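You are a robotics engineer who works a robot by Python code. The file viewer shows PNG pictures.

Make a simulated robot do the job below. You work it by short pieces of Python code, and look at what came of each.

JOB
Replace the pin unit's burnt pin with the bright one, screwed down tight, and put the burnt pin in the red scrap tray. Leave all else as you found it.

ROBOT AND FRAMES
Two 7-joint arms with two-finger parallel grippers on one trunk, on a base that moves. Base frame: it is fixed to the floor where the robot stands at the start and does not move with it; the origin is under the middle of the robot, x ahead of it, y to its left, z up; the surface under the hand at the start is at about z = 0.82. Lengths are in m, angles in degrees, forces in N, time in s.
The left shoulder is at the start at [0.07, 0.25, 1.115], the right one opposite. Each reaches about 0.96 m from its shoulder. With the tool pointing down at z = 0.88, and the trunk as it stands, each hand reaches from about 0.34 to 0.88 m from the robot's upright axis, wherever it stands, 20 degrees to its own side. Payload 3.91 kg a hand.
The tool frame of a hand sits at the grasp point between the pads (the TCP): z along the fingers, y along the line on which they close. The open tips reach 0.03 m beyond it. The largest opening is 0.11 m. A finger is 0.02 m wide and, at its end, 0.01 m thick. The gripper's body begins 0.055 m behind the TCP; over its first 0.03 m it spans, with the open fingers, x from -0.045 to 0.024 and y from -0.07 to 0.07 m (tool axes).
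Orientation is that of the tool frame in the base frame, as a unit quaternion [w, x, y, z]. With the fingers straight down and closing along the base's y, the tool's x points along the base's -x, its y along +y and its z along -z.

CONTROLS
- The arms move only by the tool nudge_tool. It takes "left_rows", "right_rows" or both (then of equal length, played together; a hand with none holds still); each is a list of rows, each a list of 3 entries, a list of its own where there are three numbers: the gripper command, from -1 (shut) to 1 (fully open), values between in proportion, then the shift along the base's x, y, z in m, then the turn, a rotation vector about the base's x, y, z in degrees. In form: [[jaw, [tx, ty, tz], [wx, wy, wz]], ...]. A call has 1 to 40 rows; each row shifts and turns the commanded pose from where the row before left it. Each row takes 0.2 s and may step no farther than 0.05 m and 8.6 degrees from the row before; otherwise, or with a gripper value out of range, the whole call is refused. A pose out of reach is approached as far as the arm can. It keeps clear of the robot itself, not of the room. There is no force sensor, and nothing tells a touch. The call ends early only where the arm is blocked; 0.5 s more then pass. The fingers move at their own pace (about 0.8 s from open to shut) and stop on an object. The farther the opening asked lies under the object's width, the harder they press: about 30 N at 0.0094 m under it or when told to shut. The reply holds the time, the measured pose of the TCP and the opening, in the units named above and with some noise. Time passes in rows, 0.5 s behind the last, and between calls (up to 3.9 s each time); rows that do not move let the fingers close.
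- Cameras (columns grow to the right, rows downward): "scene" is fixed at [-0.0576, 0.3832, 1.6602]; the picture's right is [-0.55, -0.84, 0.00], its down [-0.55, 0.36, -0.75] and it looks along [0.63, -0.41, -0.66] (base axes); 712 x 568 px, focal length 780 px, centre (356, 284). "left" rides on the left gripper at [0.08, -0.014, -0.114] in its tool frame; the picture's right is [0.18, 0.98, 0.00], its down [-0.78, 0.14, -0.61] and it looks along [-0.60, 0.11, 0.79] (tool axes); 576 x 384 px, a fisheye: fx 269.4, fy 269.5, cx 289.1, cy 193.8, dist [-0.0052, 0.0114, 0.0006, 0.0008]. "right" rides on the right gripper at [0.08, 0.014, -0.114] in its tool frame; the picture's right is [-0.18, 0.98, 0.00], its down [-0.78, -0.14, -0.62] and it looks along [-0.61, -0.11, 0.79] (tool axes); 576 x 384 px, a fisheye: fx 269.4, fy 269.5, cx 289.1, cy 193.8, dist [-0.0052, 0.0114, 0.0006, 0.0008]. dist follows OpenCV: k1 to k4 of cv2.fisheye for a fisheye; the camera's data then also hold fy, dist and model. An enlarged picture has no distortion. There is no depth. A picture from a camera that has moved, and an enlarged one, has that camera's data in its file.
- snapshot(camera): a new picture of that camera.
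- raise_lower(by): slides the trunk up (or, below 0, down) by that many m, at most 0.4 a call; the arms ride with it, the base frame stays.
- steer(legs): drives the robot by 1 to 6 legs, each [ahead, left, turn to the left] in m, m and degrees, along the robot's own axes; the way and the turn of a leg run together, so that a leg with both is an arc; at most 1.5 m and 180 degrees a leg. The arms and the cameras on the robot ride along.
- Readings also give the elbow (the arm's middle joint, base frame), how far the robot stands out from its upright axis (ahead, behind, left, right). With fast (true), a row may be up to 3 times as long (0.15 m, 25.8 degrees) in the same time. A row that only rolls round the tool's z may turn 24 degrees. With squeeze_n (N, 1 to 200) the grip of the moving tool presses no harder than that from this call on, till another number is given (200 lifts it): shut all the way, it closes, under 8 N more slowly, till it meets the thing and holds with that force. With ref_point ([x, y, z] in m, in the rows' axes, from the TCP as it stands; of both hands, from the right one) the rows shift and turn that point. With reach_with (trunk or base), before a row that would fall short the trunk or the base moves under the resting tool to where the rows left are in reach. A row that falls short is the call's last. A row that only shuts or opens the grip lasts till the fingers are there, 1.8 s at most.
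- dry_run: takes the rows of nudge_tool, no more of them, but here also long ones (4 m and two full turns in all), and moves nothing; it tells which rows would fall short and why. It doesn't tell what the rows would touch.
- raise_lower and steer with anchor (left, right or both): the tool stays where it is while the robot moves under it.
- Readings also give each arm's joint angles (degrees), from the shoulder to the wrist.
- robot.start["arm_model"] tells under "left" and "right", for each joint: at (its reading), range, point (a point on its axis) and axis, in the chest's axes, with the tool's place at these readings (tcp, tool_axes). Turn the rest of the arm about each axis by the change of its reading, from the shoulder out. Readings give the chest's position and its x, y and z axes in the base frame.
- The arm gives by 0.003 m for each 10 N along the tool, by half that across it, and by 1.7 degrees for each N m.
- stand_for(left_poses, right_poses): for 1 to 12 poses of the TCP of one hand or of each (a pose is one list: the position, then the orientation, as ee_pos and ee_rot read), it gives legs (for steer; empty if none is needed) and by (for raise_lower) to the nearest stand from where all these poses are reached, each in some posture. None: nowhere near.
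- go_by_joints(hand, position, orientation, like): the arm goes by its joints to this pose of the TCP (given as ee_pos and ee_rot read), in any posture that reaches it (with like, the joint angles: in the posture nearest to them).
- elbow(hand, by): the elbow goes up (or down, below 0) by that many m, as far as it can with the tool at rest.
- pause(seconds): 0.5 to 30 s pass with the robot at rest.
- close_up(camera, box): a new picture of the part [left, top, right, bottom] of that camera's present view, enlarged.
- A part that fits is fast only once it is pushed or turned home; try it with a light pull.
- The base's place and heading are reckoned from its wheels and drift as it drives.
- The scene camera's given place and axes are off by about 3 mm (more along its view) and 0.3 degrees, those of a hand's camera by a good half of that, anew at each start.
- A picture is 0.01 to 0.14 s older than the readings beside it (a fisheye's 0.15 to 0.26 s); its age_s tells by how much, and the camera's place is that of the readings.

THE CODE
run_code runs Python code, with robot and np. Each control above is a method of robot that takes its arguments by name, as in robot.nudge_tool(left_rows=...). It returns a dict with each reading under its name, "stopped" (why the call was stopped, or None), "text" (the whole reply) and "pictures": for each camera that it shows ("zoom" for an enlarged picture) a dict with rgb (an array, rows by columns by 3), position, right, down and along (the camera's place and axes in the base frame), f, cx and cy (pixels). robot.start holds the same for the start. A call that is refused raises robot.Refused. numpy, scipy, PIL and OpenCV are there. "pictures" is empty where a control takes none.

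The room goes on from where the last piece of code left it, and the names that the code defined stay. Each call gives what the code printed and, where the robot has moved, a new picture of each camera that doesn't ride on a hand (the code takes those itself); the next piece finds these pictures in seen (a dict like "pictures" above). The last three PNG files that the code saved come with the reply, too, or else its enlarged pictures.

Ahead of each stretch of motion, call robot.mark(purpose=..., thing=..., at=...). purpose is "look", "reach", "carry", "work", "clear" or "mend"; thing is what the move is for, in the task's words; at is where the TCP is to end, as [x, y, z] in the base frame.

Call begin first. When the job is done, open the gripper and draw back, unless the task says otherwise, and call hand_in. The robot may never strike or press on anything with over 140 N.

Request:
begin()

```text
The code runs in /workdir/runs/start0.
time_s: 0.0
left_ee_pos: [0.6165, 0.1563, 1.1184]
left_ee_rot: [0.0, -0.001, 1.0, -0.001]
left_grip_width: 0.1102
left_joint angles: [107.3, 32.5, -86.2, 87.6, -75.8, 103.4, -122.7]
left_elbow: [0.4024, 0.448, 1.2215]
right_ee_pos: [0.4537, -0.359, 1.0841]
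right_ee_rot: [0.0, 0.0, 1.0, 0.0]
right_grip_width: 0.1101
right_joint angles: [-18.4, 122.6, 29.1, 119.0, -59.6, 81.3, -139.7]
right_elbow: [0.1565, -0.5808, 1.3243]
trunk travel left (down, up): [-0.55, 0.39]
robot x, y, heading: [0.0011, 0.0022, -0.2]
stands out: [0.671, 0.29, 0.522, 0.67]
chest position: [0.0045, -0.0013, 1.1147]
chest axes: [[1.0, 0.0, -0.0035], [0.0, 1.0, 0.0007], [0.0035, -0.0007, 1.0]]
at 0 s; pictures: scene
```

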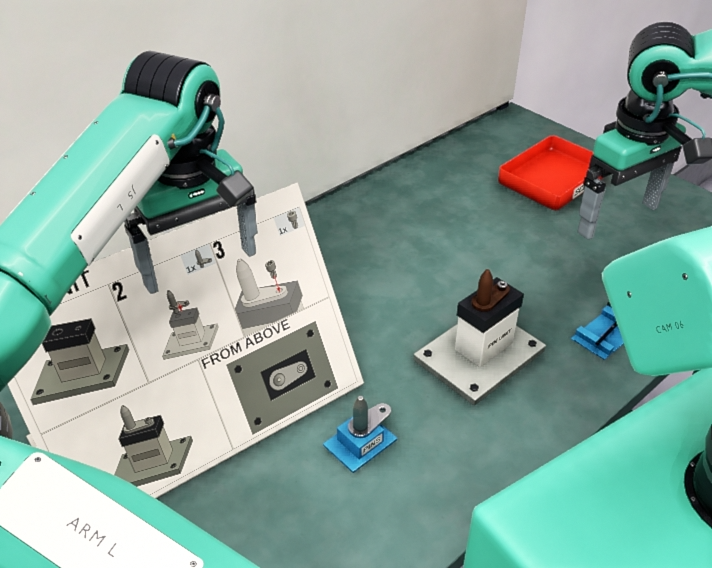

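```python
from PIL import Image
import os
def save(p,name):
    Image.fromarray(np.asarray(p['rgb']).astype('uint8')).save(name)
def zoom(cam,box,name):
    r=robot.close_up(camera=cam,box=box); p=r['pictures']['zoom']; save(p,name); return p
z1=zoom('scene',[400,250,560,410],'z1.png')
z2=zoom('scene',[0,170,380,500],'z2.png')
z3=zoom('scene',[305,380,415,480],'z3.png')
print({k:v for k,v in z1.items() if k!='rgb'}, z1['rgb'].shape)
print(robot.start.keys())
print(robot.start['arm_model'])
```

```text
{'position': array([-0.0576,  0.3832,  1.6602]), 'right': array([-0.5462, -0.8377,  0.    ]), 'down': array([-0.5513,  0.3594, -0.7529]), 'along': array([ 0.6307, -0.4112, -0.6581]), 'f': 2770.0, 'cx': -84.2, 'cy': 120.7, 'age_s': 0.085} (568, 712, 3)
dict_keys(['stopped', 'text', 'time_s', 'left_ee_pos', 'left_ee_rot', 'left_grip_width', 'left_joint angles', 'left_elbow', 'right_ee_pos', 'right_ee_rot', 'right_grip_width', 'right_joint angles', 'right_elbow', 'trunk travel left (down, up)', 'robot x, y, heading', 'stands out', 'chest position', 'chest axes', 'pictures', 'arm_model'])
{'left': {'at': [107.3, 32.53, -86.2, 87.58, -75.77, 103.39, -122.71], 'range': [[-66.0, 170.0], [-23.0, 147.0], [-147.0, 147.0], [2.0, 144.0], [-164.0, 164.0], [-115.0, 115.0], [-172.0, 172.0]], 'point': [[0.0661, 0.1752, 0.0004], [0.0661, 0.2508, 0.0004], [0.1626, 0.3154, 0.0308], [0.3975, 0.4492, 0.1062], [0.4754, 0.3638, 0.1389], [0.6075, 0.1581, 0.1982], [0.6079, 0.158, 0.1432]], 'axis': [[0.0, -1.0, 0.0007], [-0.3008, 0.0007, 0.9537], [-0.8041, -0.5379, -0.2532], [0.3341, -0.0565, -0.9408], [-0.5253, 0.8177, -0.2356], [0.8407, 0.5415, 0.0048], [-0.0062, 0.0009, 1.0]], 'slides': [False, False, False, False, False, False, False], 'tcp': [0.6087, 0.1579, 0.0082], 'tool_axes': [[-1.0, -0.0013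, -0.0062], [-0.0013, 1.0, -0.0009], [0.0062, -0.0009, -1.0]]}, 'right': {'at': [-18.41, 122.64, 29.13, 119.0, -59.59, 81.29, -139.74], 'range': [[-66.0, 170.0], [-23.0, 147.0], [-147.0, 147.0], [2.0, 144.0], [-164.0, 164.0], [-115.0, 115.0], [-172.0, 172.0]], 'point': [[0.0661, -0.1736, 0.0007], [0.0661, -0.2492, 0.0007], [0.0863, -0.3502, 0.0623], [0.1526, -0.5806, 0.2083], [0.2544, -0.5173, 0.201], [0.4446, -0.3568, 0.164], [0.445, -0.3569, 0.109]], 'axis': [[0.0, -1.0, 0.0007], [-0.9499, 0.0002, 0.3125], [0.1685, -0.8417, 0.5129], [-0.2327, 0.4717, 0.8505], [0.7561, 0.6378, -0.1469], [-0.6453, 0.7639, -0.005], [0.0068, -0.0009, -1.0]], 'slides': [False, False, False, False, False, False, False], 'tcp': [0.4459, -0.357, -0.026], 'tool_axes': [[-1.0, 0.0013, -0.0068], [0.0013, 1.0, -0.0009], [0.0068, -0.0009, -1.0]]}}
at 0 s; pictures: z1.png, z2.png, z3.png
```

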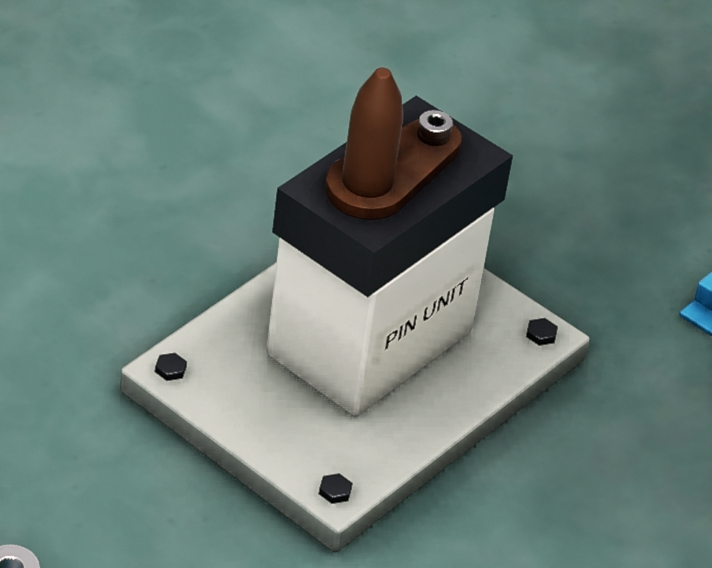

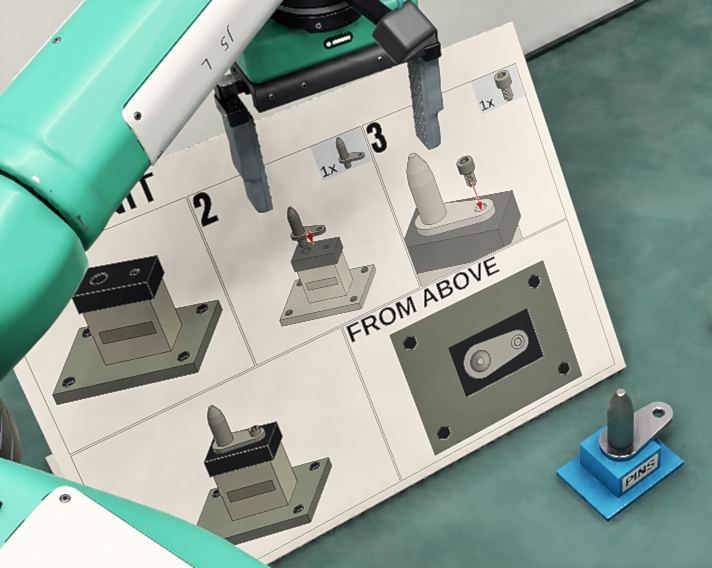

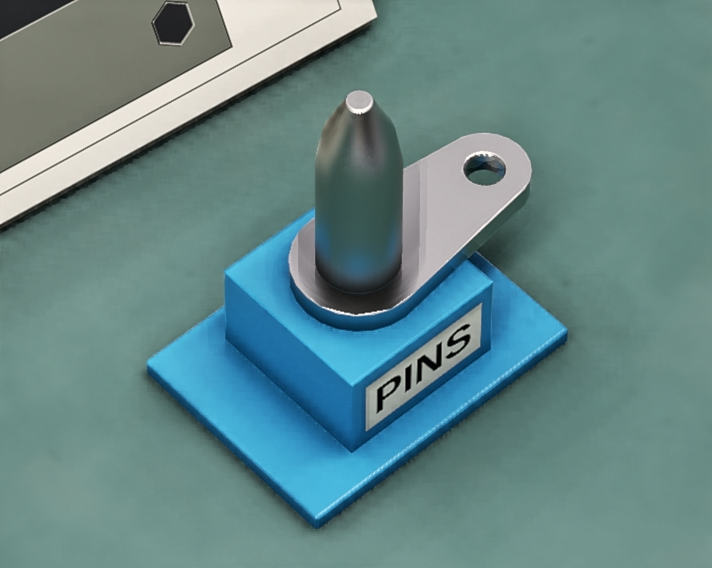

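```python
z4=zoom('scene',[550,280,660,380],'z4.png')
pl=robot.snapshot(camera='left')['pictures']['left']; save(pl,'l.png')
pr=robot.snapshot(camera='right')['pictures']['right']; save(pr,'r.png')
print({k:v for k,v in pr.items() if k!='rgb'})
```

```text
{'position': array([ 0.3747, -0.3444,  1.1975]), 'right': array([1.803e-01, 9.837e-01, 9.000e-04]), 'down': array([ 0.7753, -0.1426,  0.6153]), 'along': array([ 0.6053, -0.1102, -0.7884]), 'f': 269.4, 'cx': 289.1, 'cy': 193.8, 'fy': 269.5, 'dist': array([-0.0052,  0.0114,  0.0006,  0.0008]), 'model': 'fisheye', 'age_s': 0.189}
at 0 s; pictures: z4.png, l.png, r.png
```

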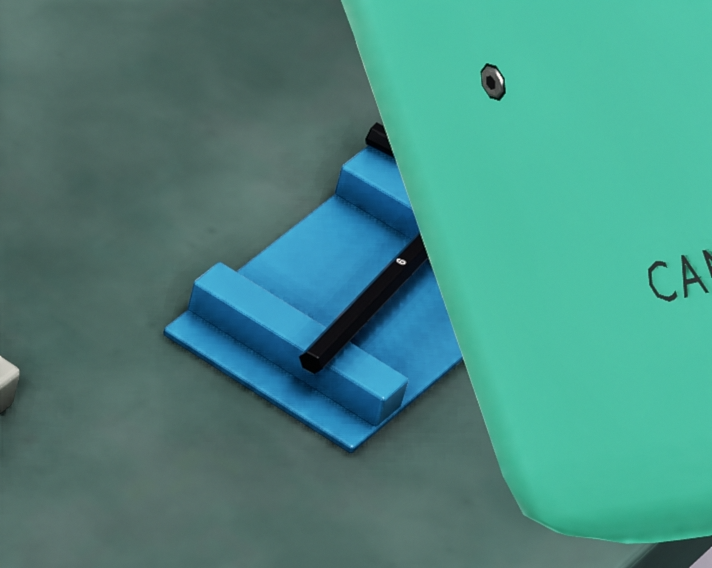

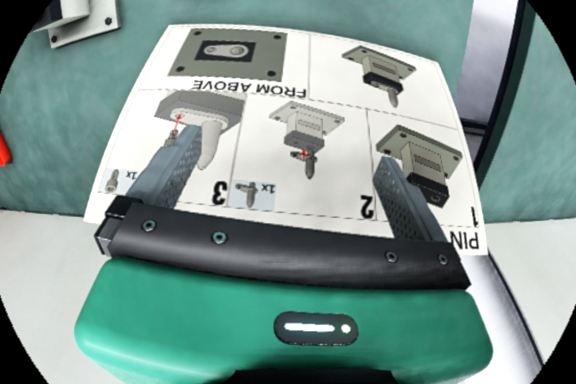

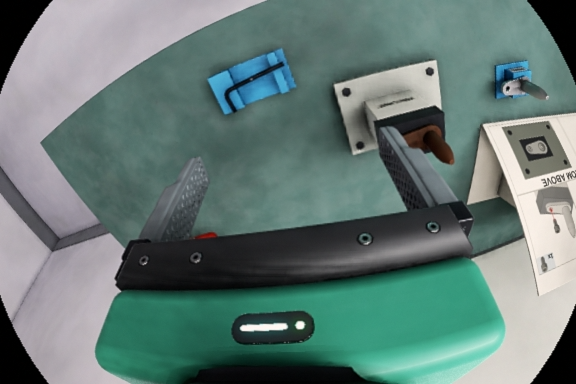

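```python
zk=zoom('right',[195,35,310,125],'zk.png')
zu=zoom('right',[325,45,475,175],'zu.png')
zb=zoom('left',[80,10,490,270],'zb.png')
for z in (zk,zu): print({k:v for k,v in z.items() if k!='rgb'},z['rgb'].shape)
```

```text
{'position': array([ 0.3747, -0.3444,  1.1975]), 'right': array([1.803e-01, 9.837e-01, 9.000e-04]), 'down': array([ 0.7753, -0.1426,  0.6153]), 'along': array([ 0.6053, -0.1102, -0.7884]), 'f': 1141.7, 'cx': 475.3, 'cy': 838.4, 'age_s': 0.189} (576, 576, 3)
{'position': array([ 0.3747, -0.3444,  1.1975]), 'right': array([1.803e-01, 9.837e-01, 9.000e-04]), 'down': array([ 0.7753, -0.1426,  0.6153]), 'along': array([ 0.6053, -0.1102, -0.7884]), 'f': 709.9, 'cx': -95.6, 'cy': 581.4, 'age_s': 0.189} (576, 576, 3)
at 0 s; pictures: zk.png, zu.png, zb.png
```

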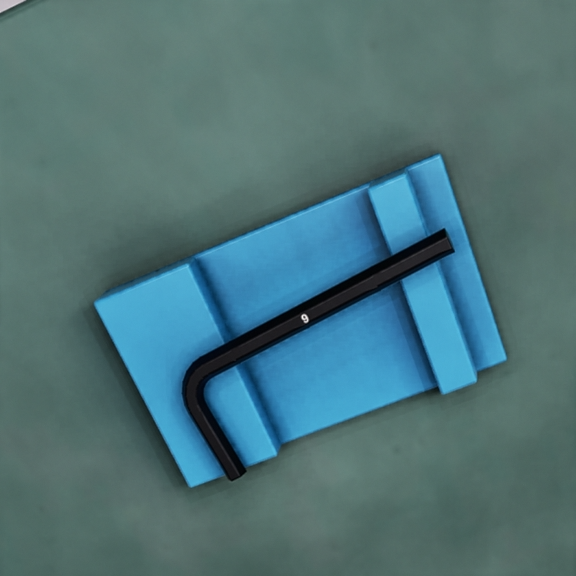

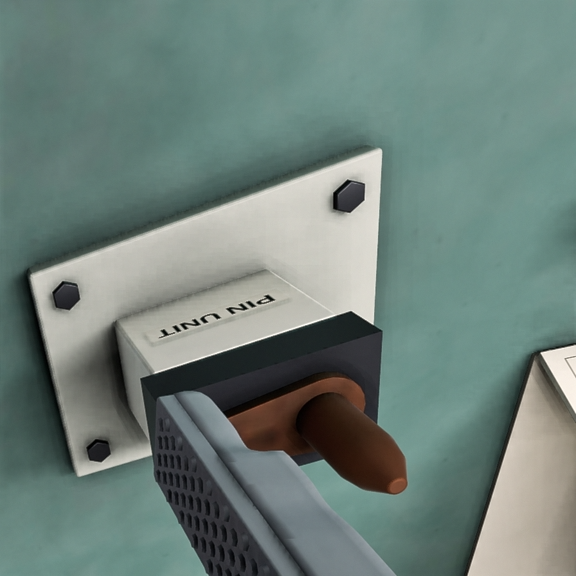

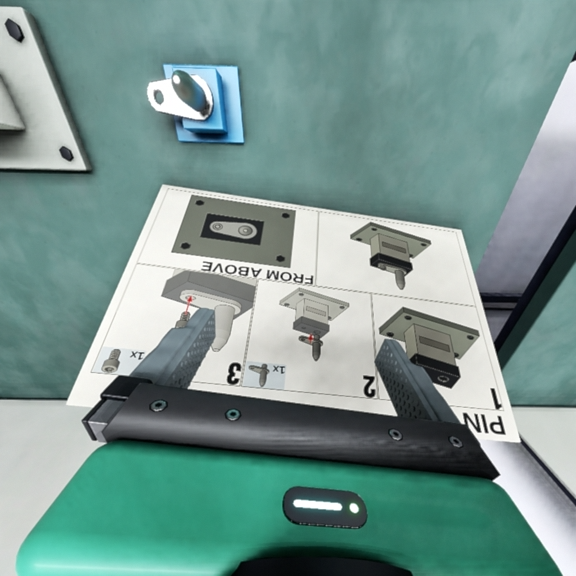

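```python
import cv2
np.set_printoptions(precision=4,suppress=True,linewidth=150)
def ray(p,u,v):
    if p.get('model')=='fisheye':
        K=np.array([[p['f'],0,p['cx']],[0,p['fy'],p['cy']],[0,0,1.]])
        x,y=cv2.fisheye.undistortPoints(np.array([[[u,v]]],float),K,np.array(p['dist'],float))[0,0]
    else:
        x=(u-p['cx'])/p['f']; y=(v-p['cy'])/p['f']
    d=np.array(p['right'])*x+np.array(p['down'])*y+np.array(p['along'])
    return np.array(p['position'],float),d/np.linalg.norm(d)
def onz(p,u,v,z):
    o,d=ray(p,u,v); return o+d*(z-o[2])/d[2]
def tri(*obs):
    A=np.zeros((3,3));b=np.zeros(3);rs=[]
    for p,u,v in obs:
        o,d=ray(p,u,v);M=np.eye(3)-np.outer(d,d);A+=M;b+=M@o;rs.append((o,M))
    X=np.linalg.solve(A,b)
    return X,[round(float(np.linalg.norm(M@(X-o)))*1000,2) for o,M in rs]
def proj(p,X):
    X=np.asarray(X,float); d=X-np.array(p['position'])
    c=np.stack([d@np.array(p['right']),d@np.array(p['down']),d@np.array(p['along'])],-1)
    if p.get('model')=='fisheye':
        r=np.hypot(c[...,0],c[...,1]); th=np.arctan2(r,c[...,2]); k=p['dist']
        td=th*(1+k[0]*th**2+k[1]*th**4+k[2]*th**6+k[3]*th**8)
        return np.stack([p['f']*td*c[...,0]/r+p['cx'],p['fy']*td*c[...,1]/r+p['cy']],-1)
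    return np.stack([p['f']*c[...,0]/c[...,2]+p['cx'],p['f']*c[...,1]/c[...,2]+p['cy']],-1)
print('pin tip',tri((z1,383,73),(zu,398,486)))
print('plate front(-x,+y)',tri((z1,336,533),(zu,381,149)))
print('plate right(-x,-y)',tri((z1,590,339),(zu,30,273)))
print('bolt',tri((z1,336,485),(zu,349,196)))
print('bolt',tri((z1,542,328),(zu,66,296)))
print('blk front',tri((z1,373,251),(zu,382,331)))
print('blk right',tri((z1,512,155),(zu,141,380)))
print('bright tip',tri((z3,360,102),(zb,176,78)))
print('bright hole',tri((z3,484,168),(zb,158,96)))
print('key end',tri((z4,310,362),(zk,450,240)))
print('key 6',tri((z4,401,261),(zk,305,318)))
print('key short end',tri((z4,373,133),(zk,237,476)))
print('holder corner',tri((z4,352,448),(zk,441,154)))
print('holder corner',tri((z4,164,329),(zk,507,359)))
```

```text
pin tip (array([ 0.5211, -0.2027,  0.9861]), [4.64, 4.64])
plate front(-x,+y) (array([ 0.4521, -0.1423,  0.825 ]), [4.15, 4.15])
plate right(-x,-y) (array([ 0.4772, -0.3013,  0.8228]), [4.2, 4.2])
bolt (array([ 0.4682, -0.1552,  0.8299]), [4.0, 4.0])
bolt (array([ 0.4899, -0.2849,  0.828 ]), [4.24, 4.24])
blk front (array([ 0.4935, -0.1827,  0.9243]), [4.12, 4.12])
blk right (array([ 0.5046, -0.2693,  0.9182]), [0.59, 0.59])
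bright tip (array([0.4825, 0.0232, 0.9018]), [0.76, 0.76])
bright hole (array([ 0.4896, -0.0171,  0.8457]), [1.09, 1.09])
key end (array([ 0.4364, -0.3653,  0.8247]), [4.03, 4.03])
key 6 (array([ 0.4493, -0.4128,  0.8259]), [4.01, 4.01])
key short end (array([ 0.493 , -0.4493,  0.8216]), [4.71, 4.71])
holder corner (array([ 0.4165, -0.3644,  0.8097]), [3.91, 3.91])
holder corner (array([ 0.4756, -0.3545,  0.8108]), [4.42, 4.42])
at 0 s; pictures: none, as the robot has not moved
```

```python
def crop(p,box,name,scale=3):
    im=Image.fromarray(np.asarray(p['rgb']).astype('uint8')).crop(box)
    im=im.resize((im.width*scale,im.height*scale),Image.BICUBIC); im.save(name)
s1=zoom('scene',[465,262,525,315],'s1.png')
s2=zoom('scene',[580,305,630,355],'s2.png')
k2=zoom('right',[220,55,290,118],'k2.png')
for z in (s1,s2,k2): print({k:v for k,v in z.items() if k in('f','cx','cy')},z['rgb'].shape)
```

```text
{'f': 8362.3, 'cx': -1133.7, 'cy': 235.8} (568, 712, 3)
{'f': 8864.0, 'cx': -2472.6, 'cy': -238.6} (568, 712, 3)
{'f': 1966.2, 'cx': 568.3, 'cy': 1142.9} (576, 576, 3)
at 0 s; pictures: s1.png, s2.png, k2.png
```

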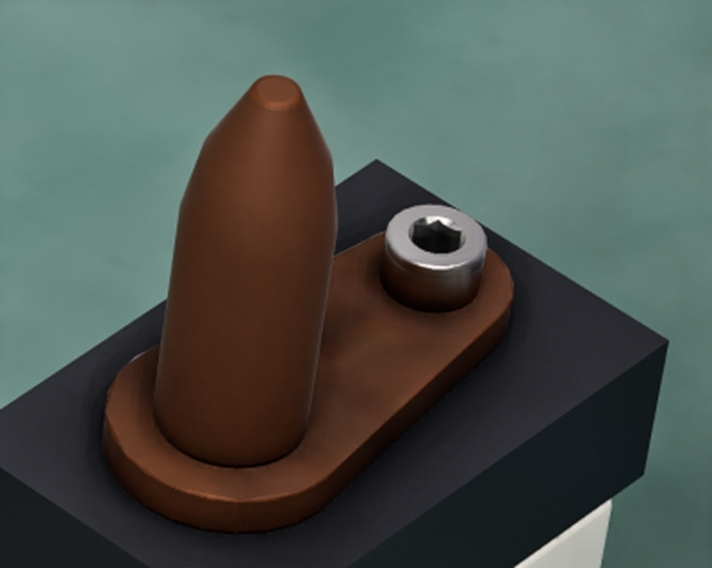

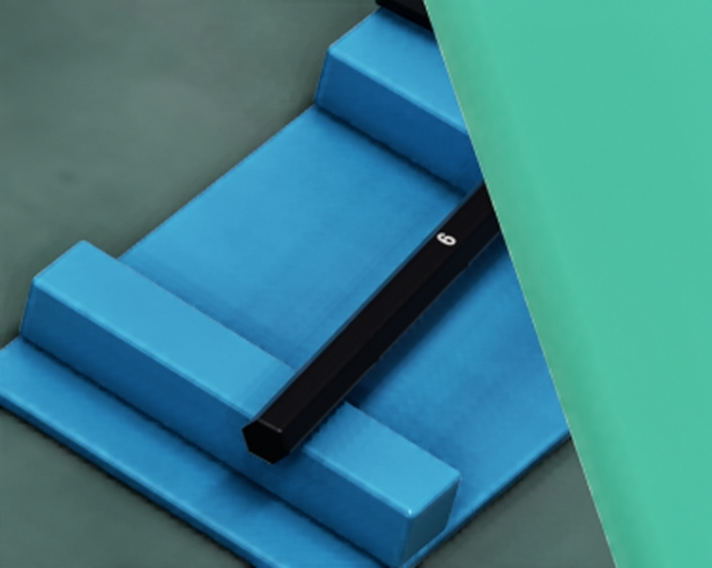

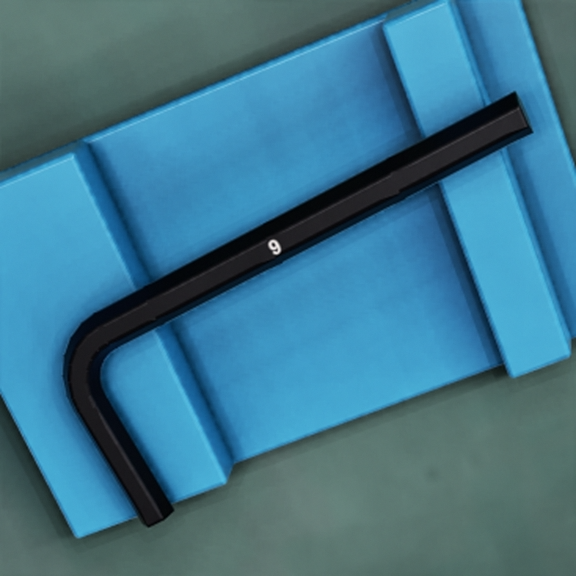

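```python
for i in range(5):
    r=robot.snapshot(camera='right')
    print({k:v for k,v in r.items() if k not in('pictures','text')}, r['pictures']['right']['position'], r['pictures']['right']['along'])
print(r['text'])
f1=zoom('right',[140,140,240,240],'f1.png')
f2=zoom('right',[365,115,465,215],'f2.png')
f3=zoom('scene',[560,140,690,250],'f3.png')
```

```text
{'stopped': None, 'taken': ''} [ 0.3747 -0.3444  1.1975] [ 0.6053 -0.1102 -0.7884]
{'stopped': None, 'taken': ''} [ 0.3747 -0.3444  1.1975] [ 0.6053 -0.1102 -0.7884]
{'stopped': None, 'taken': ''} [ 0.3747 -0.3444  1.1975] [ 0.6053 -0.1102 -0.7884]
{'stopped': None, 'taken': ''} [ 0.3747 -0.3444  1.1975] [ 0.6053 -0.1102 -0.7884]
{'stopped': None, 'taken': ''} [ 0.3747 -0.3444  1.1975] [ 0.6053 -0.1102 -0.7884]
taken
at 0 s; pictures: f1.png, f2.png, f3.png
```

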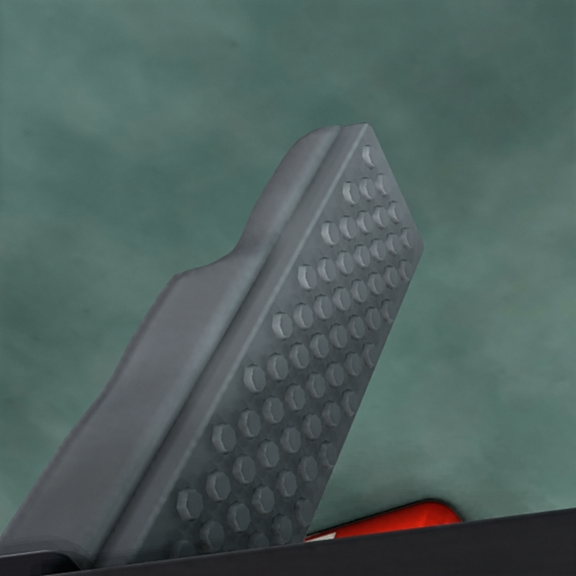

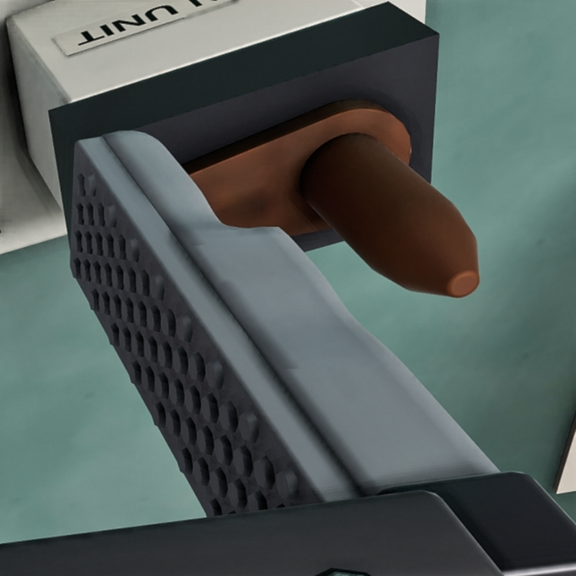

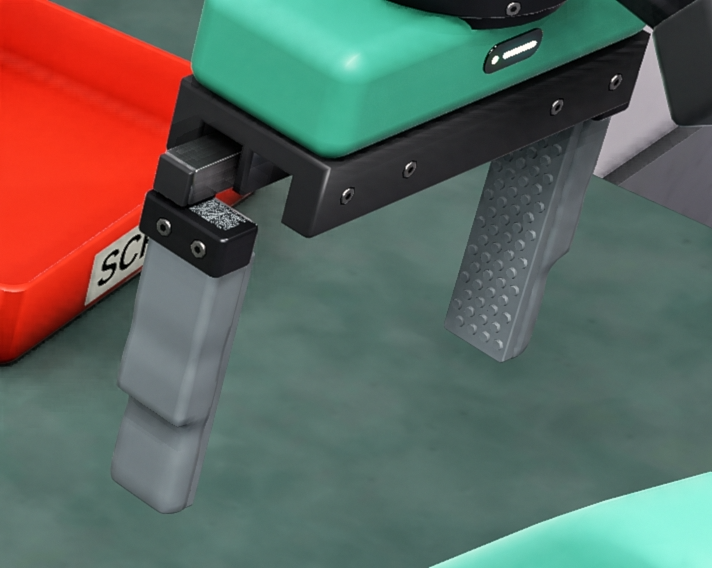

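```python
from scipy.spatial.transform import Rotation as Rot
def q2R(q): q=np.asarray(q,float); return Rot.from_quat([q[1],q[2],q[3],q[0]]).as_matrix()
def R2q(R): q=Rot.from_matrix(R).as_quat(); return [q[3],q[0],q[1],q[2]]
S0=robot.start
print(S0['right_ee_pos'],S0['right_ee_rot'],S0['left_ee_pos'],S0['left_ee_rot'])
print(S0['text'])
Pr=np.array(S0['right_ee_pos']);Rr=q2R(S0['right_ee_rot'])
for sy in(-1,1):
  for sx in(-1,1):
    X=Pr+Rr@np.array([sx*.01,sy*.055,.03])
    print(sx,sy,'f1',proj(f1,X),'f2',proj(f2,X),'f3',proj(f3,X))
print(f1['f'],f2['f'],f3['f'])
C=np.stack([pr['right'],pr['down'],pr['along']],1)
print(Rr.T@C, Rr.T@(pr['position']-Pr))
Pl=np.array(S0['left_ee_pos']);Rl=q2R(S0['left_ee_rot'])
C=np.stack([pl['right'],pl['down'],pl['along']],1)
print(Rl.T@C, Rl.T@(pl['position']-Pl))
```

```text
[0.4537, -0.359, 1.0841] [0.0, 0.0, 1.0, 0.0] [0.6165, 0.1563, 1.1184] [0.0, -0.001, 1.0, -0.001]
time_s: 0.0
left_ee_pos: [0.6165, 0.1563, 1.1184]
left_ee_rot: [0.0, -0.001, 1.0, -0.001]
left_grip_width: 0.1102
left_joint angles: [107.3, 32.5, -86.2, 87.6, -75.8, 103.4, -122.7]
left_elbow: [0.4024, 0.448, 1.2215]
right_ee_pos: [0.4537, -0.359, 1.0841]
right_ee_rot: [0.0, 0.0, 1.0, 0.0]
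right_grip_width: 0.1101
right_joint angles: [-18.4, 122.6, 29.1, 119.0, -59.6, 81.3, -139.7]
right_elbow: [0.1565, -0.5808, 1.3243]
trunk travel left (down, up): [-0.55, 0.39]
robot x, y, heading: [0.0011, 0.0022, -0.2]
stands out: [0.671, 0.29, 0.522, 0.67]
chest position: [0.0045, -0.0013, 1.1147]
chest axes: [[1.0, 0.0, -0.0035], [0.0, 1.0, 0.0007], [0.0035, -0.0007, 1.0]]
-1 -1 f1 [424.3178 239.8018] f2 [-677.5055  377.0098] f3 [429.3567 294.7786]
1 -1 f1 [366.4039 110.7737] f2 [-728.6335  263.1001] f3 [489.2501 331.9492]
-1 1 f1 [1259.6874  109.3161] f2 [ 59.9828 261.8133] f3 [127.3238 432.3559]
1 1 f1 [1264.3587  -40.6186] f2 [ 64.1068 129.4466] f3 [186.1139 472.9513]
1298.1 1146.0 4029.1
[[-0.1803 -0.7753 -0.6053]
 [ 0.9837 -0.1426 -0.1102]
 [-0.0009 -0.6153  0.7884]] [ 0.079   0.0146 -0.1134]
[[ 0.1773 -0.7757 -0.6057]
 [ 0.9842  0.1374  0.1122]
 [-0.0038 -0.616   0.7877]] [ 0.0792 -0.0152 -0.1137]
at 0 s; pictures: none, as the robot has not moved
```

```python
l1=zoom('left',[130,110,220,200],'l1.png')
l2=zoom('left',[360,140,450,230],'l2.png')
f4=zoom('scene',[125,195,275,305],'f4.png')
```

```text
at 0 s; pictures: l1.png, l2.png, f4.png
```

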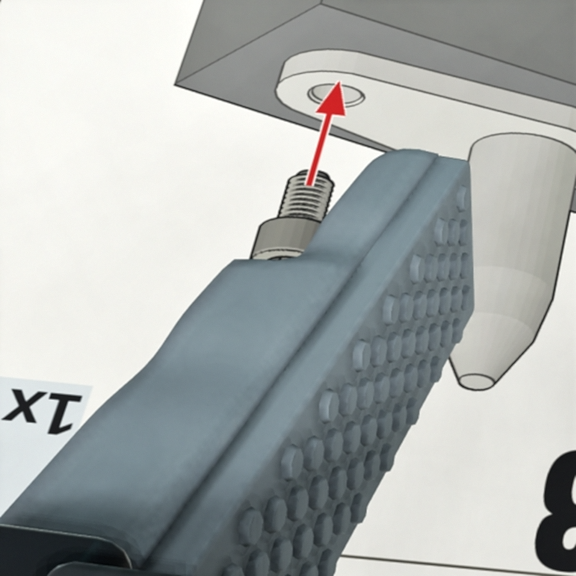

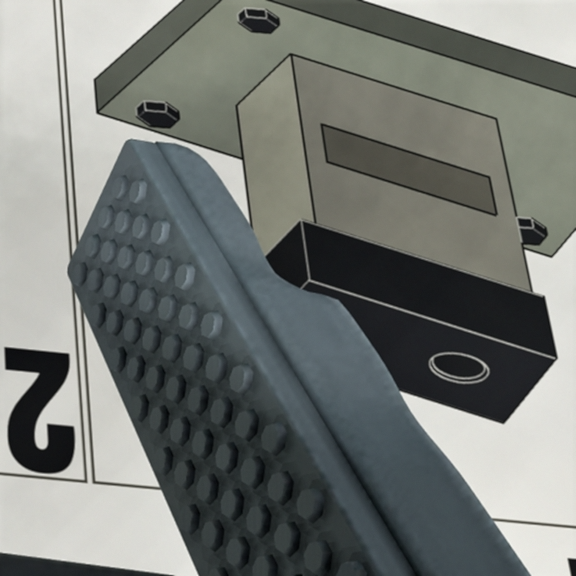

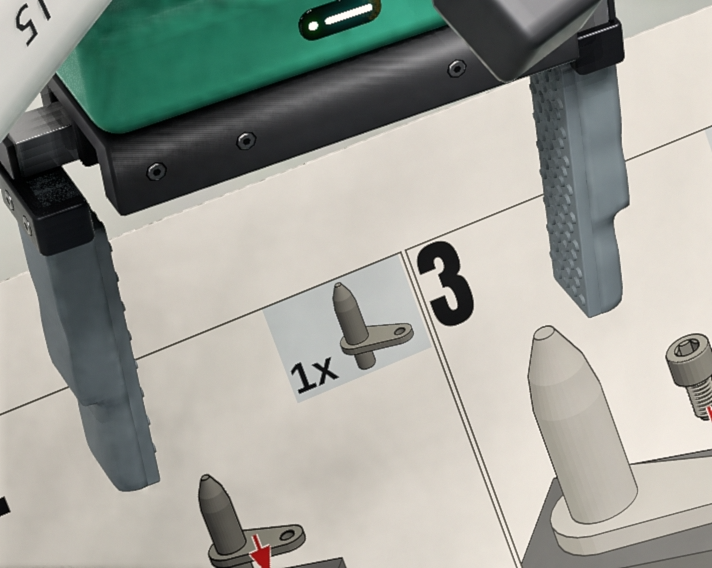

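```python
r3=zoom('right',[488,52,556,110],'r3.png')
try:
    l3=zoom('left',[150,-60,260,20],'l3.png')
except Exception as e:
    print(e); l3=zoom('left',[130,0,290,60],'l3.png')
l4=zoom('left',[35,0,130,60],'l4.png')
```

```text
-60 is not a number from 0 to 384
at 0 s; pictures: r3.png, l3.png, l4.png
```

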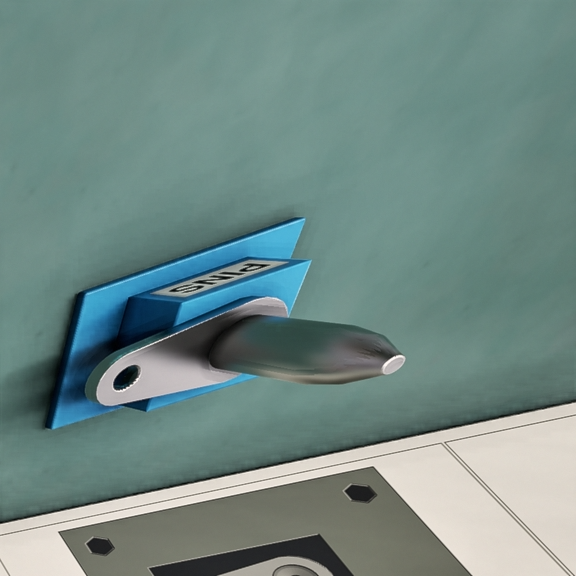

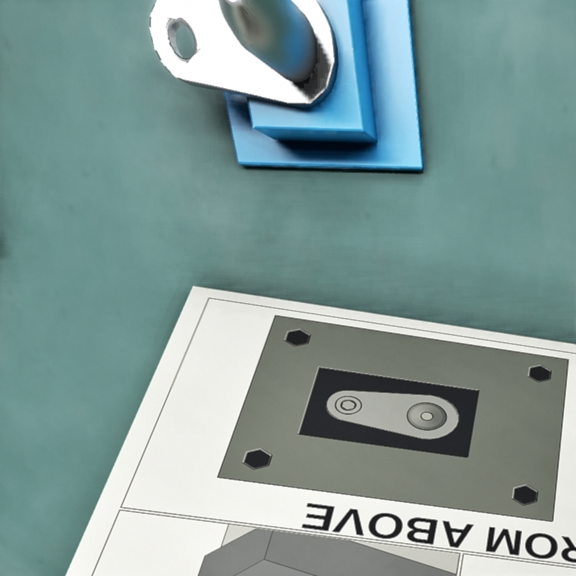

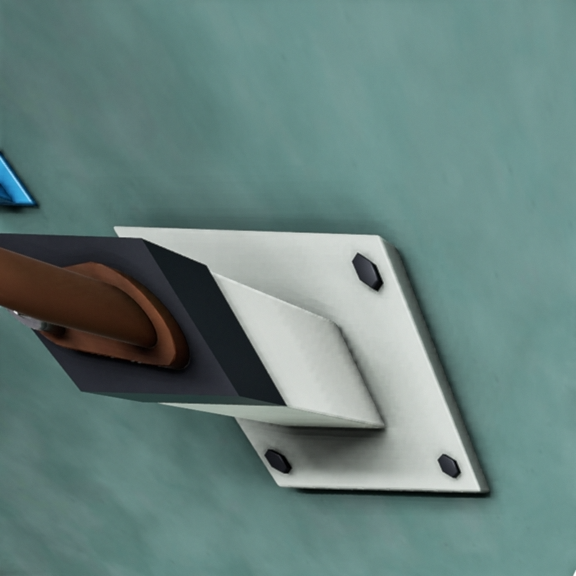

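```python
from scipy.optimize import least_squares
def tag(p,cam,st=None):
    p['cam']=cam
    return p
for p in (z1,z2,z3,z4,s1,s2,f3,f4): tag(p,'scene')
for p in (zk,zu,k2,f1,f2,r3,pr): tag(p,'right')
for p in (zb,l1,l2,l3,l4,pl): tag(p,'left')
CAL={c:np.zeros(6) for c in('scene','left','right')}
def cor(p,cal=None):
    c=(cal or CAL)[p['cam']]
    C=np.stack([p['right'],p['down'],p['along']],1).astype(float)
    U,_,Vt=np.linalg.svd(C); C=U@Vt
    C2=C@Rot.from_rotvec(c[3:]).as_matrix()
    q={k:v for k,v in p.items()}
    q['position']=np.array(p['position'])+C@c[:3]; q['right'],q['down'],q['along']=C2.T
    return q
W={
'btip':[(z1,383,73),(s1,277,93),(zu,398,486),(f2,461,283)],
'pl_f':[(z1,336,533),(zu,381,149),(l4,382,236)],
'pl_r':[(z1,590,339),(zu,30,273),(l4,114,227)],
'pl_l':[(z1,122,371),(l4,481,491)],
'pl_b':[(zu,79,475),(l4,279,486)],
'bo_f':[(z1,336,485),(zu,349,196),(l4,366,272)],
'bo_l':[(z1,171,363),(l4,448,466)],
'bo_r':[(z1,542,328),(zu,66,296)],
'bo_b':[(zu,98,451),(l4,276,461)],
'bk_f':[(z1,373,251),(f2,439,35),(l4,143,239)],
'bk_r':[(z1,512,155),(s1,668,342),(f2,49,109)],
'bk_l':[(z1,278,189),(l4,240,397)],
'bk_b':[(z1,417,96),(s1,377,159),(l4,82,391)],
'bk_fb':[(z1,369,295),(f2,389,2),(l4,207,266)],
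'ntip':[(z3,360,102),(r3,394,364),(zb,176,78)],
'nhole':[(z3,484,168),(r3,126,378),(l3,181,39)],
'hp_f':[(z3,316,521),(r3,304,218)],
'hp_r':[(z3,567,331),(r3,80,292)],
'hp_l':[(z3,147,362),(l3,422,168)],
'hp_b':[(r3,48,428),(l3,240,164)],
'hb_f':[(z3,352,386),(r3,310,261)],
'hb_r':[(z3,492,280),(r3,131,297)],
'hb_l':[(z3,226,272),(l3,364,129)],
'rib1':[(s2,84,241),(zk,442,393)],
'rib2':[(s2,35,277),(zk,477,379)],
'rib3':[(s2,410,513),(zk,406,175)],
'rib4':[(s2,459,473),(zk,369,188)],
'rib5':[(s2,330,46),(zk,277,455)],
'six':[(s2,446,239),(k2,275,247)],
}
# hand-fixed pad corners: (picture,u,v,P,R,sx,sy,width)
H=[(f1,368,124,Pr,Rr,1,-1,.1101),(f1,424,246,Pr,Rr,-1,-1,.1101),(f2,77,141,Pr,Rr,1,1,.1101),(f2,72,272,Pr,Rr,-1,1,.1101),
(l1,468,161,Pl,Rl,1,-1,.1102),(l1,474,308,Pl,Rl,-1,-1,.1102),(l2,128,141,Pl,Rl,1,1,.1102),(l2,68,272,Pl,Rl,-1,1,.1102),
(f3,446,326,Pr,Rr,-1,-1,.1101),(f3,502,361,Pr,Rr,1,-1,.1101),(f4,588,317,Pl,Rl,1,-1,.1102),(f4,555,281,Pl,Rl,-1,-1,.1102),(f4,159,481,Pl,Rl,1,1,.1102)]
PT={}
def ba(verbose=True):
    global CAL,FG
    names=list(W)
    X0=[PT[n] if n in PT else tri(*[(cor(p),u,v) for p,u,v in W[n]])[0] for n in names]
    x0=np.r_[CAL['scene'],CAL['left'],CAL['right'],0,0,0,np.ravel(X0)]
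    def res(x,det=False):
        cal={'scene':x[:6],'left':x[6:12],'right':x[12:18]}
        out=[x[:3]/[.003,.003,.006],x[3:6]/np.radians(.3),x[6:9]/.002,x[9:12]/np.radians(.2),x[12:15]/.002,x[15:18]/np.radians(.2),x[18:21]/.0006]
        cache={};D=[]
        def cc(p):
            if id(p) not in cache: cache[id(p)]=cor(p,cal)
            return cache[id(p)]
        for i,n in enumerate(names):
            X=x[21+3*i:24+3*i]
            for p,u,v in W[n]:
                e=proj(cc(p),X)-[u,v]; d=np.linalg.norm(X-p['position'])
                s=np.hypot(1.5,p['f']*.00025/d); out.append(e/s); D.append((n,p['cam'],e*d/p['f']*1000))
        for p,u,v,P,R,sx,sy,w in H:
            X=P+R@np.array([sx*(.01+x[18]),sy*(w/2+x[19]),.03+x[20]])
            e=proj(cc(p),X)-[u,v]; d=np.linalg.norm(X-p['position'])
            s=np.hypot(1.5,p['f']*.0003/d); out.append(e/s); D.append(('pad',p['cam'],e*d/p['f']*1000))
        return D if det else np.concatenate(out)
    s=least_squares(res,x0,loss='soft_l1',x_scale=1e-3)
    x=s.x; CAL={'scene':x[:6],'left':x[6:12],'right':x[12:18]}; FG=x[18:21]
    for i,n in enumerate(names): PT[n]=x[21+3*i:24+3*i]
    if verbose:
        for c in CAL: print(c,CAL[c][:3]*1000,np.degrees(CAL[c][3:]))
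        print('finger',FG*1000,'cost',s.cost)
        for n,c,e in res(x,True):
            if np.linalg.norm(e)>.6: print('  big',n,c,e)
ba()
for n in PT: print(n,PT[n])
```

```text
scene [ 2.3219 -2.0614  2.1816] [ 0.2874 -0.2192 -0.168 ]
left [-1.6041 -0.519   1.4068] [ 0.0358 -0.0217 -0.1524]
right [-0.9397 -1.2538 -0.6935] [-0.075   0.0311 -0.0371]
finger [-0.4429  0.8855 -0.0995] cost 56.02374094428353
  big btip right [-0.6135 -0.2701]
  big pl_f left [-0.6245  1.8717]
  big pl_r left [ 0.8418 -1.195 ]
  big pl_b left [ 0.6605 -1.423 ]
  big bo_f left [ 0.0481 -0.6613]
  big bk_f left [-0.5145  0.7792]
  big bk_r right [ 0.1985 12.5384]
  big bk_l left [ 0.7516 -0.5385]
  big bk_fb scene [-0.6999  0.3704]
  big bk_fb left [-0.7696 -0.3907]
  big ntip left [-0.1361  1.1089]
  big hp_f right [-0.2791 -0.7426]
  big hp_r right [0.3944 1.2884]
  big hb_f right [-0.3103 -0.9791]
  big hb_r right [ 0.4906 18.3213]
  big pad right [-0.09   -0.7906]
  big pad scene [-0.2691 -1.0803]
btip [ 0.5227 -0.2038  0.9893]
pl_f [ 0.4532 -0.1443  0.8312]
pl_r [ 0.4782 -0.3014  0.8311]
pl_l [ 0.5703 -0.1262  0.8302]
pl_b [ 0.5954 -0.2815  0.8323]
bo_f [ 0.4697 -0.1569  0.8356]
bo_l [ 0.5586 -0.1423  0.8361]
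bo_r [ 0.4907 -0.2852  0.8357]
bo_b [ 0.5793 -0.271   0.8357]
bk_f [ 0.4947 -0.184   0.929 ]
bk_r [ 0.5115 -0.2712  0.9233]
bk_l [ 0.5437 -0.1768  0.9278]
bk_b [ 0.5568 -0.2587  0.9287]
bk_fb [ 0.4946 -0.1841  0.9053]
ntip [0.4853 0.0234 0.91  ]
nhole [ 0.4922 -0.0161  0.855 ]
hp_f [0.45   0.058  0.8227]
hp_r [ 0.4632 -0.0209  0.8217]
hp_l [0.5085 0.0673 0.8229]
hp_b [ 0.5215 -0.0109  0.8216]
hb_f [0.4607 0.0415 0.8486]
hb_r [ 0.4752 -0.0074  0.8371]
hb_l [0.5033 0.0484 0.8487]
rib1 [ 0.4793 -0.3747  0.8316]
rib2 [ 0.477  -0.3631  0.8329]
rib3 [ 0.4193 -0.373   0.8321]
rib4 [ 0.4208 -0.3837  0.8323]
rib5 [ 0.4886 -0.4307  0.8321]
six [ 0.4492 -0.4096  0.8381]
at 0 s; pictures: none, as the robot has not moved
```

```python
W['bk_r']=[(z1,512,155),(s1,668,342),(f2,51,151)]
W['bk_rb']=[(z1,503,201),(s1,643,473),(f2,49,109)]
del W['hb_r']; del PT['hb_r']
ba()
for n in PT: print(n,PT[n])
zt=np.mean([PT[k][2] for k in('bk_f','bk_l','bk_b','bk_r')]); print('block top',zt)
c=cor(k2)
for nm,(u,v) in dict(end_top=(521,112),six=(275,247),nearbend=(150,305),short_a=(93,400),short_end=(158,521)).items():
    print(nm,onz(c,u,v,PT['six'][2]))
c=cor(s1)
for h in (.006,.012,.013,.014): print(h,onz(c,436,234,zt+h))
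print('pinbase',onz(c,231,410,zt+.006))
```

```text
scene [ 2.0999 -1.9335  2.2818] [ 0.2949 -0.2068 -0.1616]
left [-1.6039 -0.5149  1.4096] [ 0.0386 -0.0219 -0.1505]
right [-0.9322 -1.245  -0.6869] [-0.0722  0.0313 -0.0533]
finger [-0.4421  0.8851 -0.0951] cost 16.375366956426518
  big btip right [-0.6051 -0.2437]
  big pl_f left [-0.6275  1.9008]
  big pl_r left [ 0.8298 -1.1525]
  big pl_b left [ 0.6655 -1.4365]
  big bo_f left [ 0.0474 -0.6287]
  big bk_f left [-0.4869  0.7552]
  big bk_r right [0.1656 0.8585]
  big bk_l left [ 0.7411 -0.5312]
  big bk_fb scene [-0.6627  0.4038]
  big bk_fb left [-0.7578 -0.4202]
  big ntip left [-0.1234  1.1262]
  big hp_r right [0.4218 1.5063]
  big hb_f right [-0.2561 -0.7406]
  big bk_rb scene [ 0.4866 -0.5658]
  big pad right [-0.0908 -0.7765]
  big pad scene [-0.27   -1.0757]
btip [ 0.5227 -0.2037  0.9893]
pl_f [ 0.4532 -0.1443  0.8312]
pl_r [ 0.4781 -0.3015  0.8311]
pl_l [ 0.5703 -0.1262  0.8302]
pl_b [ 0.5953 -0.2815  0.8323]
bo_f [ 0.4697 -0.1569  0.8356]
bo_l [ 0.5585 -0.1422  0.8361]
bo_r [ 0.4907 -0.2852  0.8357]
bo_b [ 0.5792 -0.271   0.8357]
bk_f [ 0.4947 -0.184   0.9289]
bk_r [ 0.5112 -0.2708  0.9237]
bk_l [ 0.5437 -0.1768  0.9279]
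bk_b [ 0.5568 -0.2587  0.9287]
bk_fb [ 0.4945 -0.1841  0.9053]
ntip [0.4853 0.0234 0.91  ]
nhole [ 0.4922 -0.0161  0.855 ]
hp_f [0.45   0.058  0.8227]
hp_r [ 0.4632 -0.021   0.8216]
hp_l [0.5085 0.0673 0.823 ]
hp_b [ 0.5215 -0.0109  0.8216]
hb_f [0.4607 0.0415 0.8486]
hb_l [0.5032 0.0485 0.8488]
rib1 [ 0.4793 -0.3748  0.8316]
rib2 [ 0.477  -0.3631  0.8328]
rib3 [ 0.4193 -0.373   0.8321]
rib4 [ 0.4208 -0.3837  0.8322]
rib5 [ 0.4886 -0.4308  0.8321]
six [ 0.4493 -0.4097  0.8381]
bk_rb [ 0.5078 -0.2666  0.9048]
block top 0.9272927820426063
end_top [ 0.4365 -0.3642  0.8381]
six [ 0.4493 -0.4096  0.8381]
nearbend [ 0.4546 -0.4336  0.8381]
short_a [ 0.4683 -0.4486  0.8381]
short_end [ 0.4916 -0.4439  0.8381]
0.006 [ 0.5369 -0.2512  0.9333]
0.012 [ 0.5321 -0.246   0.9393]
0.013 [ 0.5312 -0.2451  0.9403]
0.014 [ 0.5304 -0.2442  0.9413]
pinbase [ 0.5247 -0.2057  0.9333]
at 0 s; pictures: none, as the robot has not moved
```

```python
W['bk_r']=[(z1,512,155),(s1,668,342)]
W.pop('bk_r');PT.pop('bk_r')
ba(False)
def rect(p,ctr,half,name=None,n=700,ex=(1,0,0),ey=(0,1,0),grid=None,gain=1.0):
    # top view: picture right = ex, up = ey
    c=cor(p); t=np.linspace(-half,half,n); a,b=np.meshgrid(t,-t)
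    X=np.array(ctr)+a[...,None]*np.array(ex)+b[...,None]*np.array(ey)
    uv=proj(c,X).astype('float32')
    im=cv2.remap(np.asarray(p['rgb']).astype('uint8'),uv[...,0],uv[...,1],cv2.INTER_CUBIC)
    if gain!=1: im=(255*(im/255.)**(1/gain)).astype('uint8')
    if grid:
        im=im.copy()
        k=int(half/grid)
        for i in range(-k,k+1):
            for j in range(-k,k+1):
                cv2.circle(im,(int(round((i*grid+half)/2/half*(n-1))),int(round((j*grid+half)/2/half*(n-1)))),2 if i==0 and j==0 else 1,(255,255,0),-1)
    if name: Image.fromarray(im).save(name)
    return im
s5=tag(zoom('scene',[493,275,513,293],'s5.png'),'scene')
print(onz(cor(s1),436,234,.9425))
rect(s5,onz(cor(s1),436,234,.9425),.009,'a.png',gain=1.5)
rect(k2,[.46,-.41,.835],.056,'b.png',gain=1.8)
```

```text
[ 0.5295 -0.2432  0.9425]
at 0 s; pictures: s5.png, a.png, b.png
```

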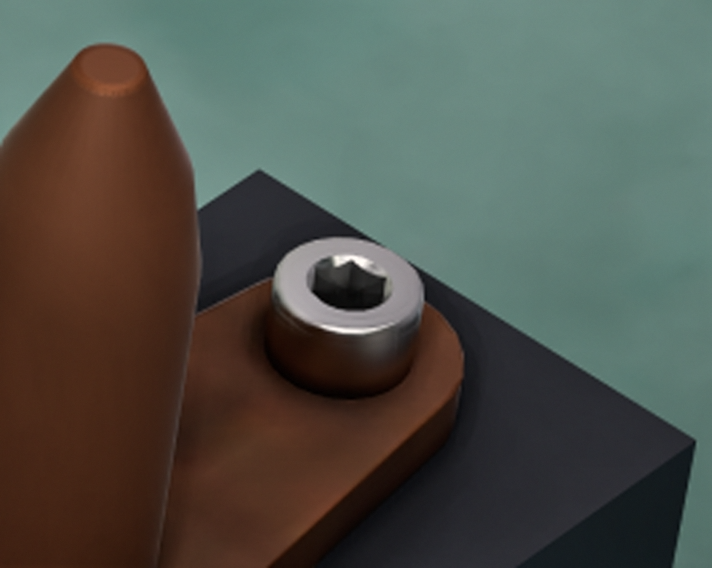

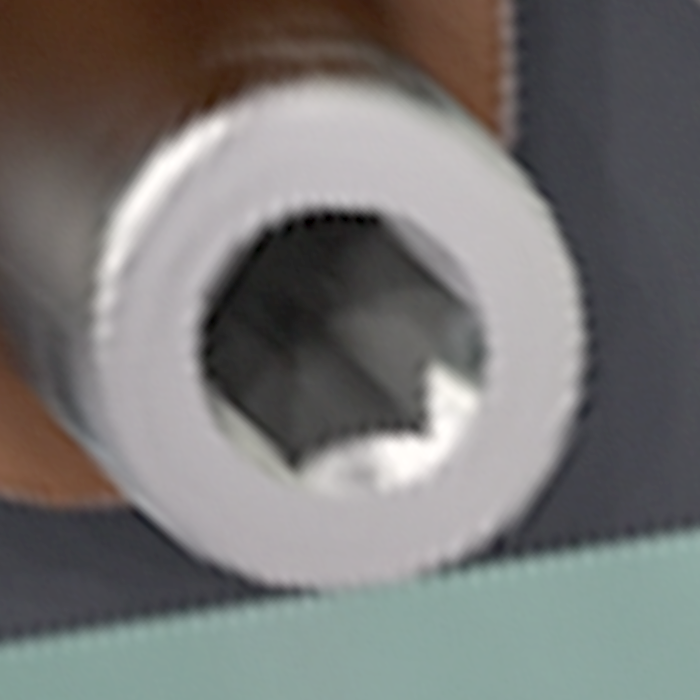

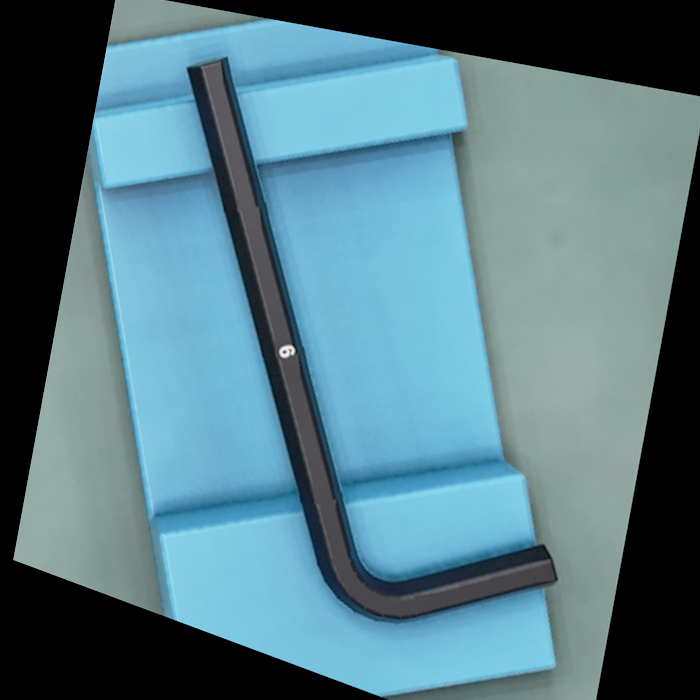

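```python
AM=robot.start['arm_model']
def rv(v): return Rot.from_rotvec(np.radians(v)).as_matrix()
def Rz(a): return rv([0,0,a])
def fk(hand,q,chest=None,axes=None,full=False):
    m=AM[hand]; R=np.eye(3); t=np.zeros(3); pts=[]
    for i in range(7):
        p=np.array(m['point'][i]); a=np.array(m['axis'][i]); a=a/np.linalg.norm(a)
        pts.append(R@p+t)
        Ri=rv(a*(q[i]-m['at'][i])); t=t+R@(p-Ri@p); R=R@Ri
    ch=np.array(S0['chest position'] if chest is None else chest); A=np.array(S0['chest axes'] if axes is None else axes).T
    P=ch+A@(R@np.array(m['tcp'])+t); Rt=A@R@np.array(m['tool_axes']).T
    if full: return P,Rt,[ch+A@p for p in pts]
    return P,Rt
print(fk('right',S0['right_joint angles']),fk('left',S0['left_joint angles']))
def ik(hand,P,R,q0,chest=None,w=0.0005):
    rg=np.array(AM[hand]['range']); q0=np.clip(np.array(q0,float),rg[:,0]+.1,rg[:,1]-.1)
    def f(q):
        p,r=fk(hand,q,chest); return np.r_[(p-P)*100,Rot.from_matrix(r@R.T).as_rotvec()*20,(q-q0)*w]
    s=least_squares(f,q0,bounds=(rg[:,0],rg[:,1])); return s.x,np.linalg.norm(f(s.x)[:6])
def b2w(u,v): return np.array([.46+(u/699*2-1)*.056,-.41-(v/699*2-1)*.056,.835])
e=b2w(208,63); n=b2w(328,530); Lk=(e-n)/np.linalg.norm(e-n); Sk=np.cross(Lk,[0,0,1.]); tipk=b2w(550,562)
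cornk=e+Lk*((tipk-e)@Lk); print('L',Lk,'S',Sk,np.degrees(np.arctan2(Sk[1],Sk[0])),'corner',cornk,'long',(e-cornk)@Lk,'short',(tipk-cornk)@Sk)
print('ribs',(b2w(235,167)-cornk)@Lk,(b2w(320,507)-cornk)@Lk)
Z=np.array([0,0,1.])
def grasp_key(corn,L,S,lever=.055,d=.005):
    N=np.cross(S,L); z=.5*S-np.sqrt(.75)*N; x=-L; y=np.cross(z,x)
    return corn+L*lever-z*(.03-d),np.stack([x,y,z],1)
Pg,Rg=grasp_key(cornk,Lk,Sk); print(Pg,R2q(Rg))
scr=np.array([.5295,-.2432,.9425])
def work(h,depth=.004):
    L=Rz(h-90)@[1,0,0]; return grasp_key(scr+Z*(.033-depth),L,-Z)
rng=np.random.default_rng(0)
for dz in (0,.1,.2):
    ch=np.array(S0['chest position'])+Z*dz
    q,e_=ik('right',Pg,Rg,[-18,122,29,119,-59,81,110],ch); print('dz',dz,'grasp',q.round(),round(e_,3),fk('right',q,ch,full=True)[2][3])
    q=q.copy();q[6]-=180
    for h in(-19,11,41,71,101,131):
        q,e_=ik('right',*work(h),q,ch); print('  ',h,q.round(),round(e_,3),fk('right',q,ch,full=True)[2][3])
```

```text
(array([ 0.4502, -0.3585,  1.0867]), array([[-1.    ,  0.0025,  0.003 ],
       [ 0.0025,  1.    ,  0.0001],
       [-0.003 ,  0.0001, -1.    ]])) (array([0.6132, 0.1563, 1.1208]), array([[-1.    , -0.0008,  0.0031],
       [-0.0008,  1.    ,  0.0005],
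       [-0.0031,  0.0005, -1.    ]]))
L [-0.2489  0.9685  0.    ] S [ 0.9685  0.2489 -0.    ] 14.410908717936191 corner [ 0.46   -0.4523  0.835 ] long 0.09107640838366514 short 0.0331755486843827
ribs 0.07386024128387451 0.017706984711093773
[ 0.4342 -0.4021  0.8567] [np.float64(-0.20452226607588106), np.float64(0.7632874882743087), np.float64(-0.5919500926058854), np.float64(0.15861254927327528)]
dz 0 grasp [  -5.  103.  -21.  134. -123.   38.  136.] 0.0 [ 0.097  -0.6419  1.1958]
   -19 [  49.   56.  -53.  144. -164.  106.  -12.] 0.869 [ 0.2566 -0.5746  0.9708]
   11 [  46.   78.  -51.  140. -148.   57.  -28.] 0.0 [ 0.1496 -0.6389  1.0574]
   41 [ 46.  80. -48. 126. -99.  32. -87.] 0.0 [ 0.139  -0.6422  1.0667]
   71 [  43.   66.  -37.  107.  -64.   58. -137.] 0.0 [ 0.2032 -0.6097  0.9975]
   101 [  54.   51.  -41.   90.  -56.   87. -157.] 0.0 [ 0.2918 -0.5518  0.9711]
   131 [  62.   38.  -46.   76.  -54.  112. -172.] 0.0 [ 0.3646 -0.4842  0.9757]
dz 0.1 grasp [ -23.   70.   -2.  128. -133.   55.  116.] 0.0 [ 0.0359 -0.6259  1.0798]
   -19 [ 113.   44. -147.  141. -164.   89.   44.] 0.221 [ 0.3495 -0.5206  1.3136]
   11 [  12.   68.  -30.  136. -164.   53.  -33.] 0.001 [ 0.1204 -0.6172  1.0618]
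   41 [  19.   73.  -33.  122. -108.   28.  -92.] 0.0 [ 0.1292 -0.6292  1.0985]
   71 [  26.   57.  -25.  104.  -73.   59. -144.] 0.0 [ 0.1846 -0.5809  1.0194]
   101 [  41.   45.  -32.   87.  -66.   89. -164.] 0.0 [ 0.2729 -0.5251  1.005 ]
   131 [  48.   31.  -32.   76.  -70.  115. -172.] 1.8 [ 0.3379 -0.4501  0.9933]
dz 0.2 grasp [ -19.   57.  -10.  117. -142.   51.  108.] 0.0 [ 0.0166 -0.5841  1.1001]
   -19 [ -13.  -23.   21.  131. -164.   50. -118.] 5.152 [ 0.0075 -0.101   0.9489]
   11 [  -6.   -8.   20.  127. -154.   67. -123.] 0.0 [ 0.0504 -0.2013  0.918 ]
   41 [   3.    6.   21.  114. -126.   82. -140.] 0.0 [ 0.1094 -0.2969  0.9191]
   71 [  15.   13.   16.   97. -110.   99. -157.] 0.0 [ 0.1882 -0.3454  0.9441]
   101 [  27.   20.    0.   79.  -98.  111. -172.] 0.0 [ 0.2608 -0.3849  0.9892]
   131 [  38.   27.  -26.   74.  -83.  115. -172.] 5.032 [ 0.3098 -0.4219  1.0432]
at 0 s; pictures: none, as the robot has not moved
```

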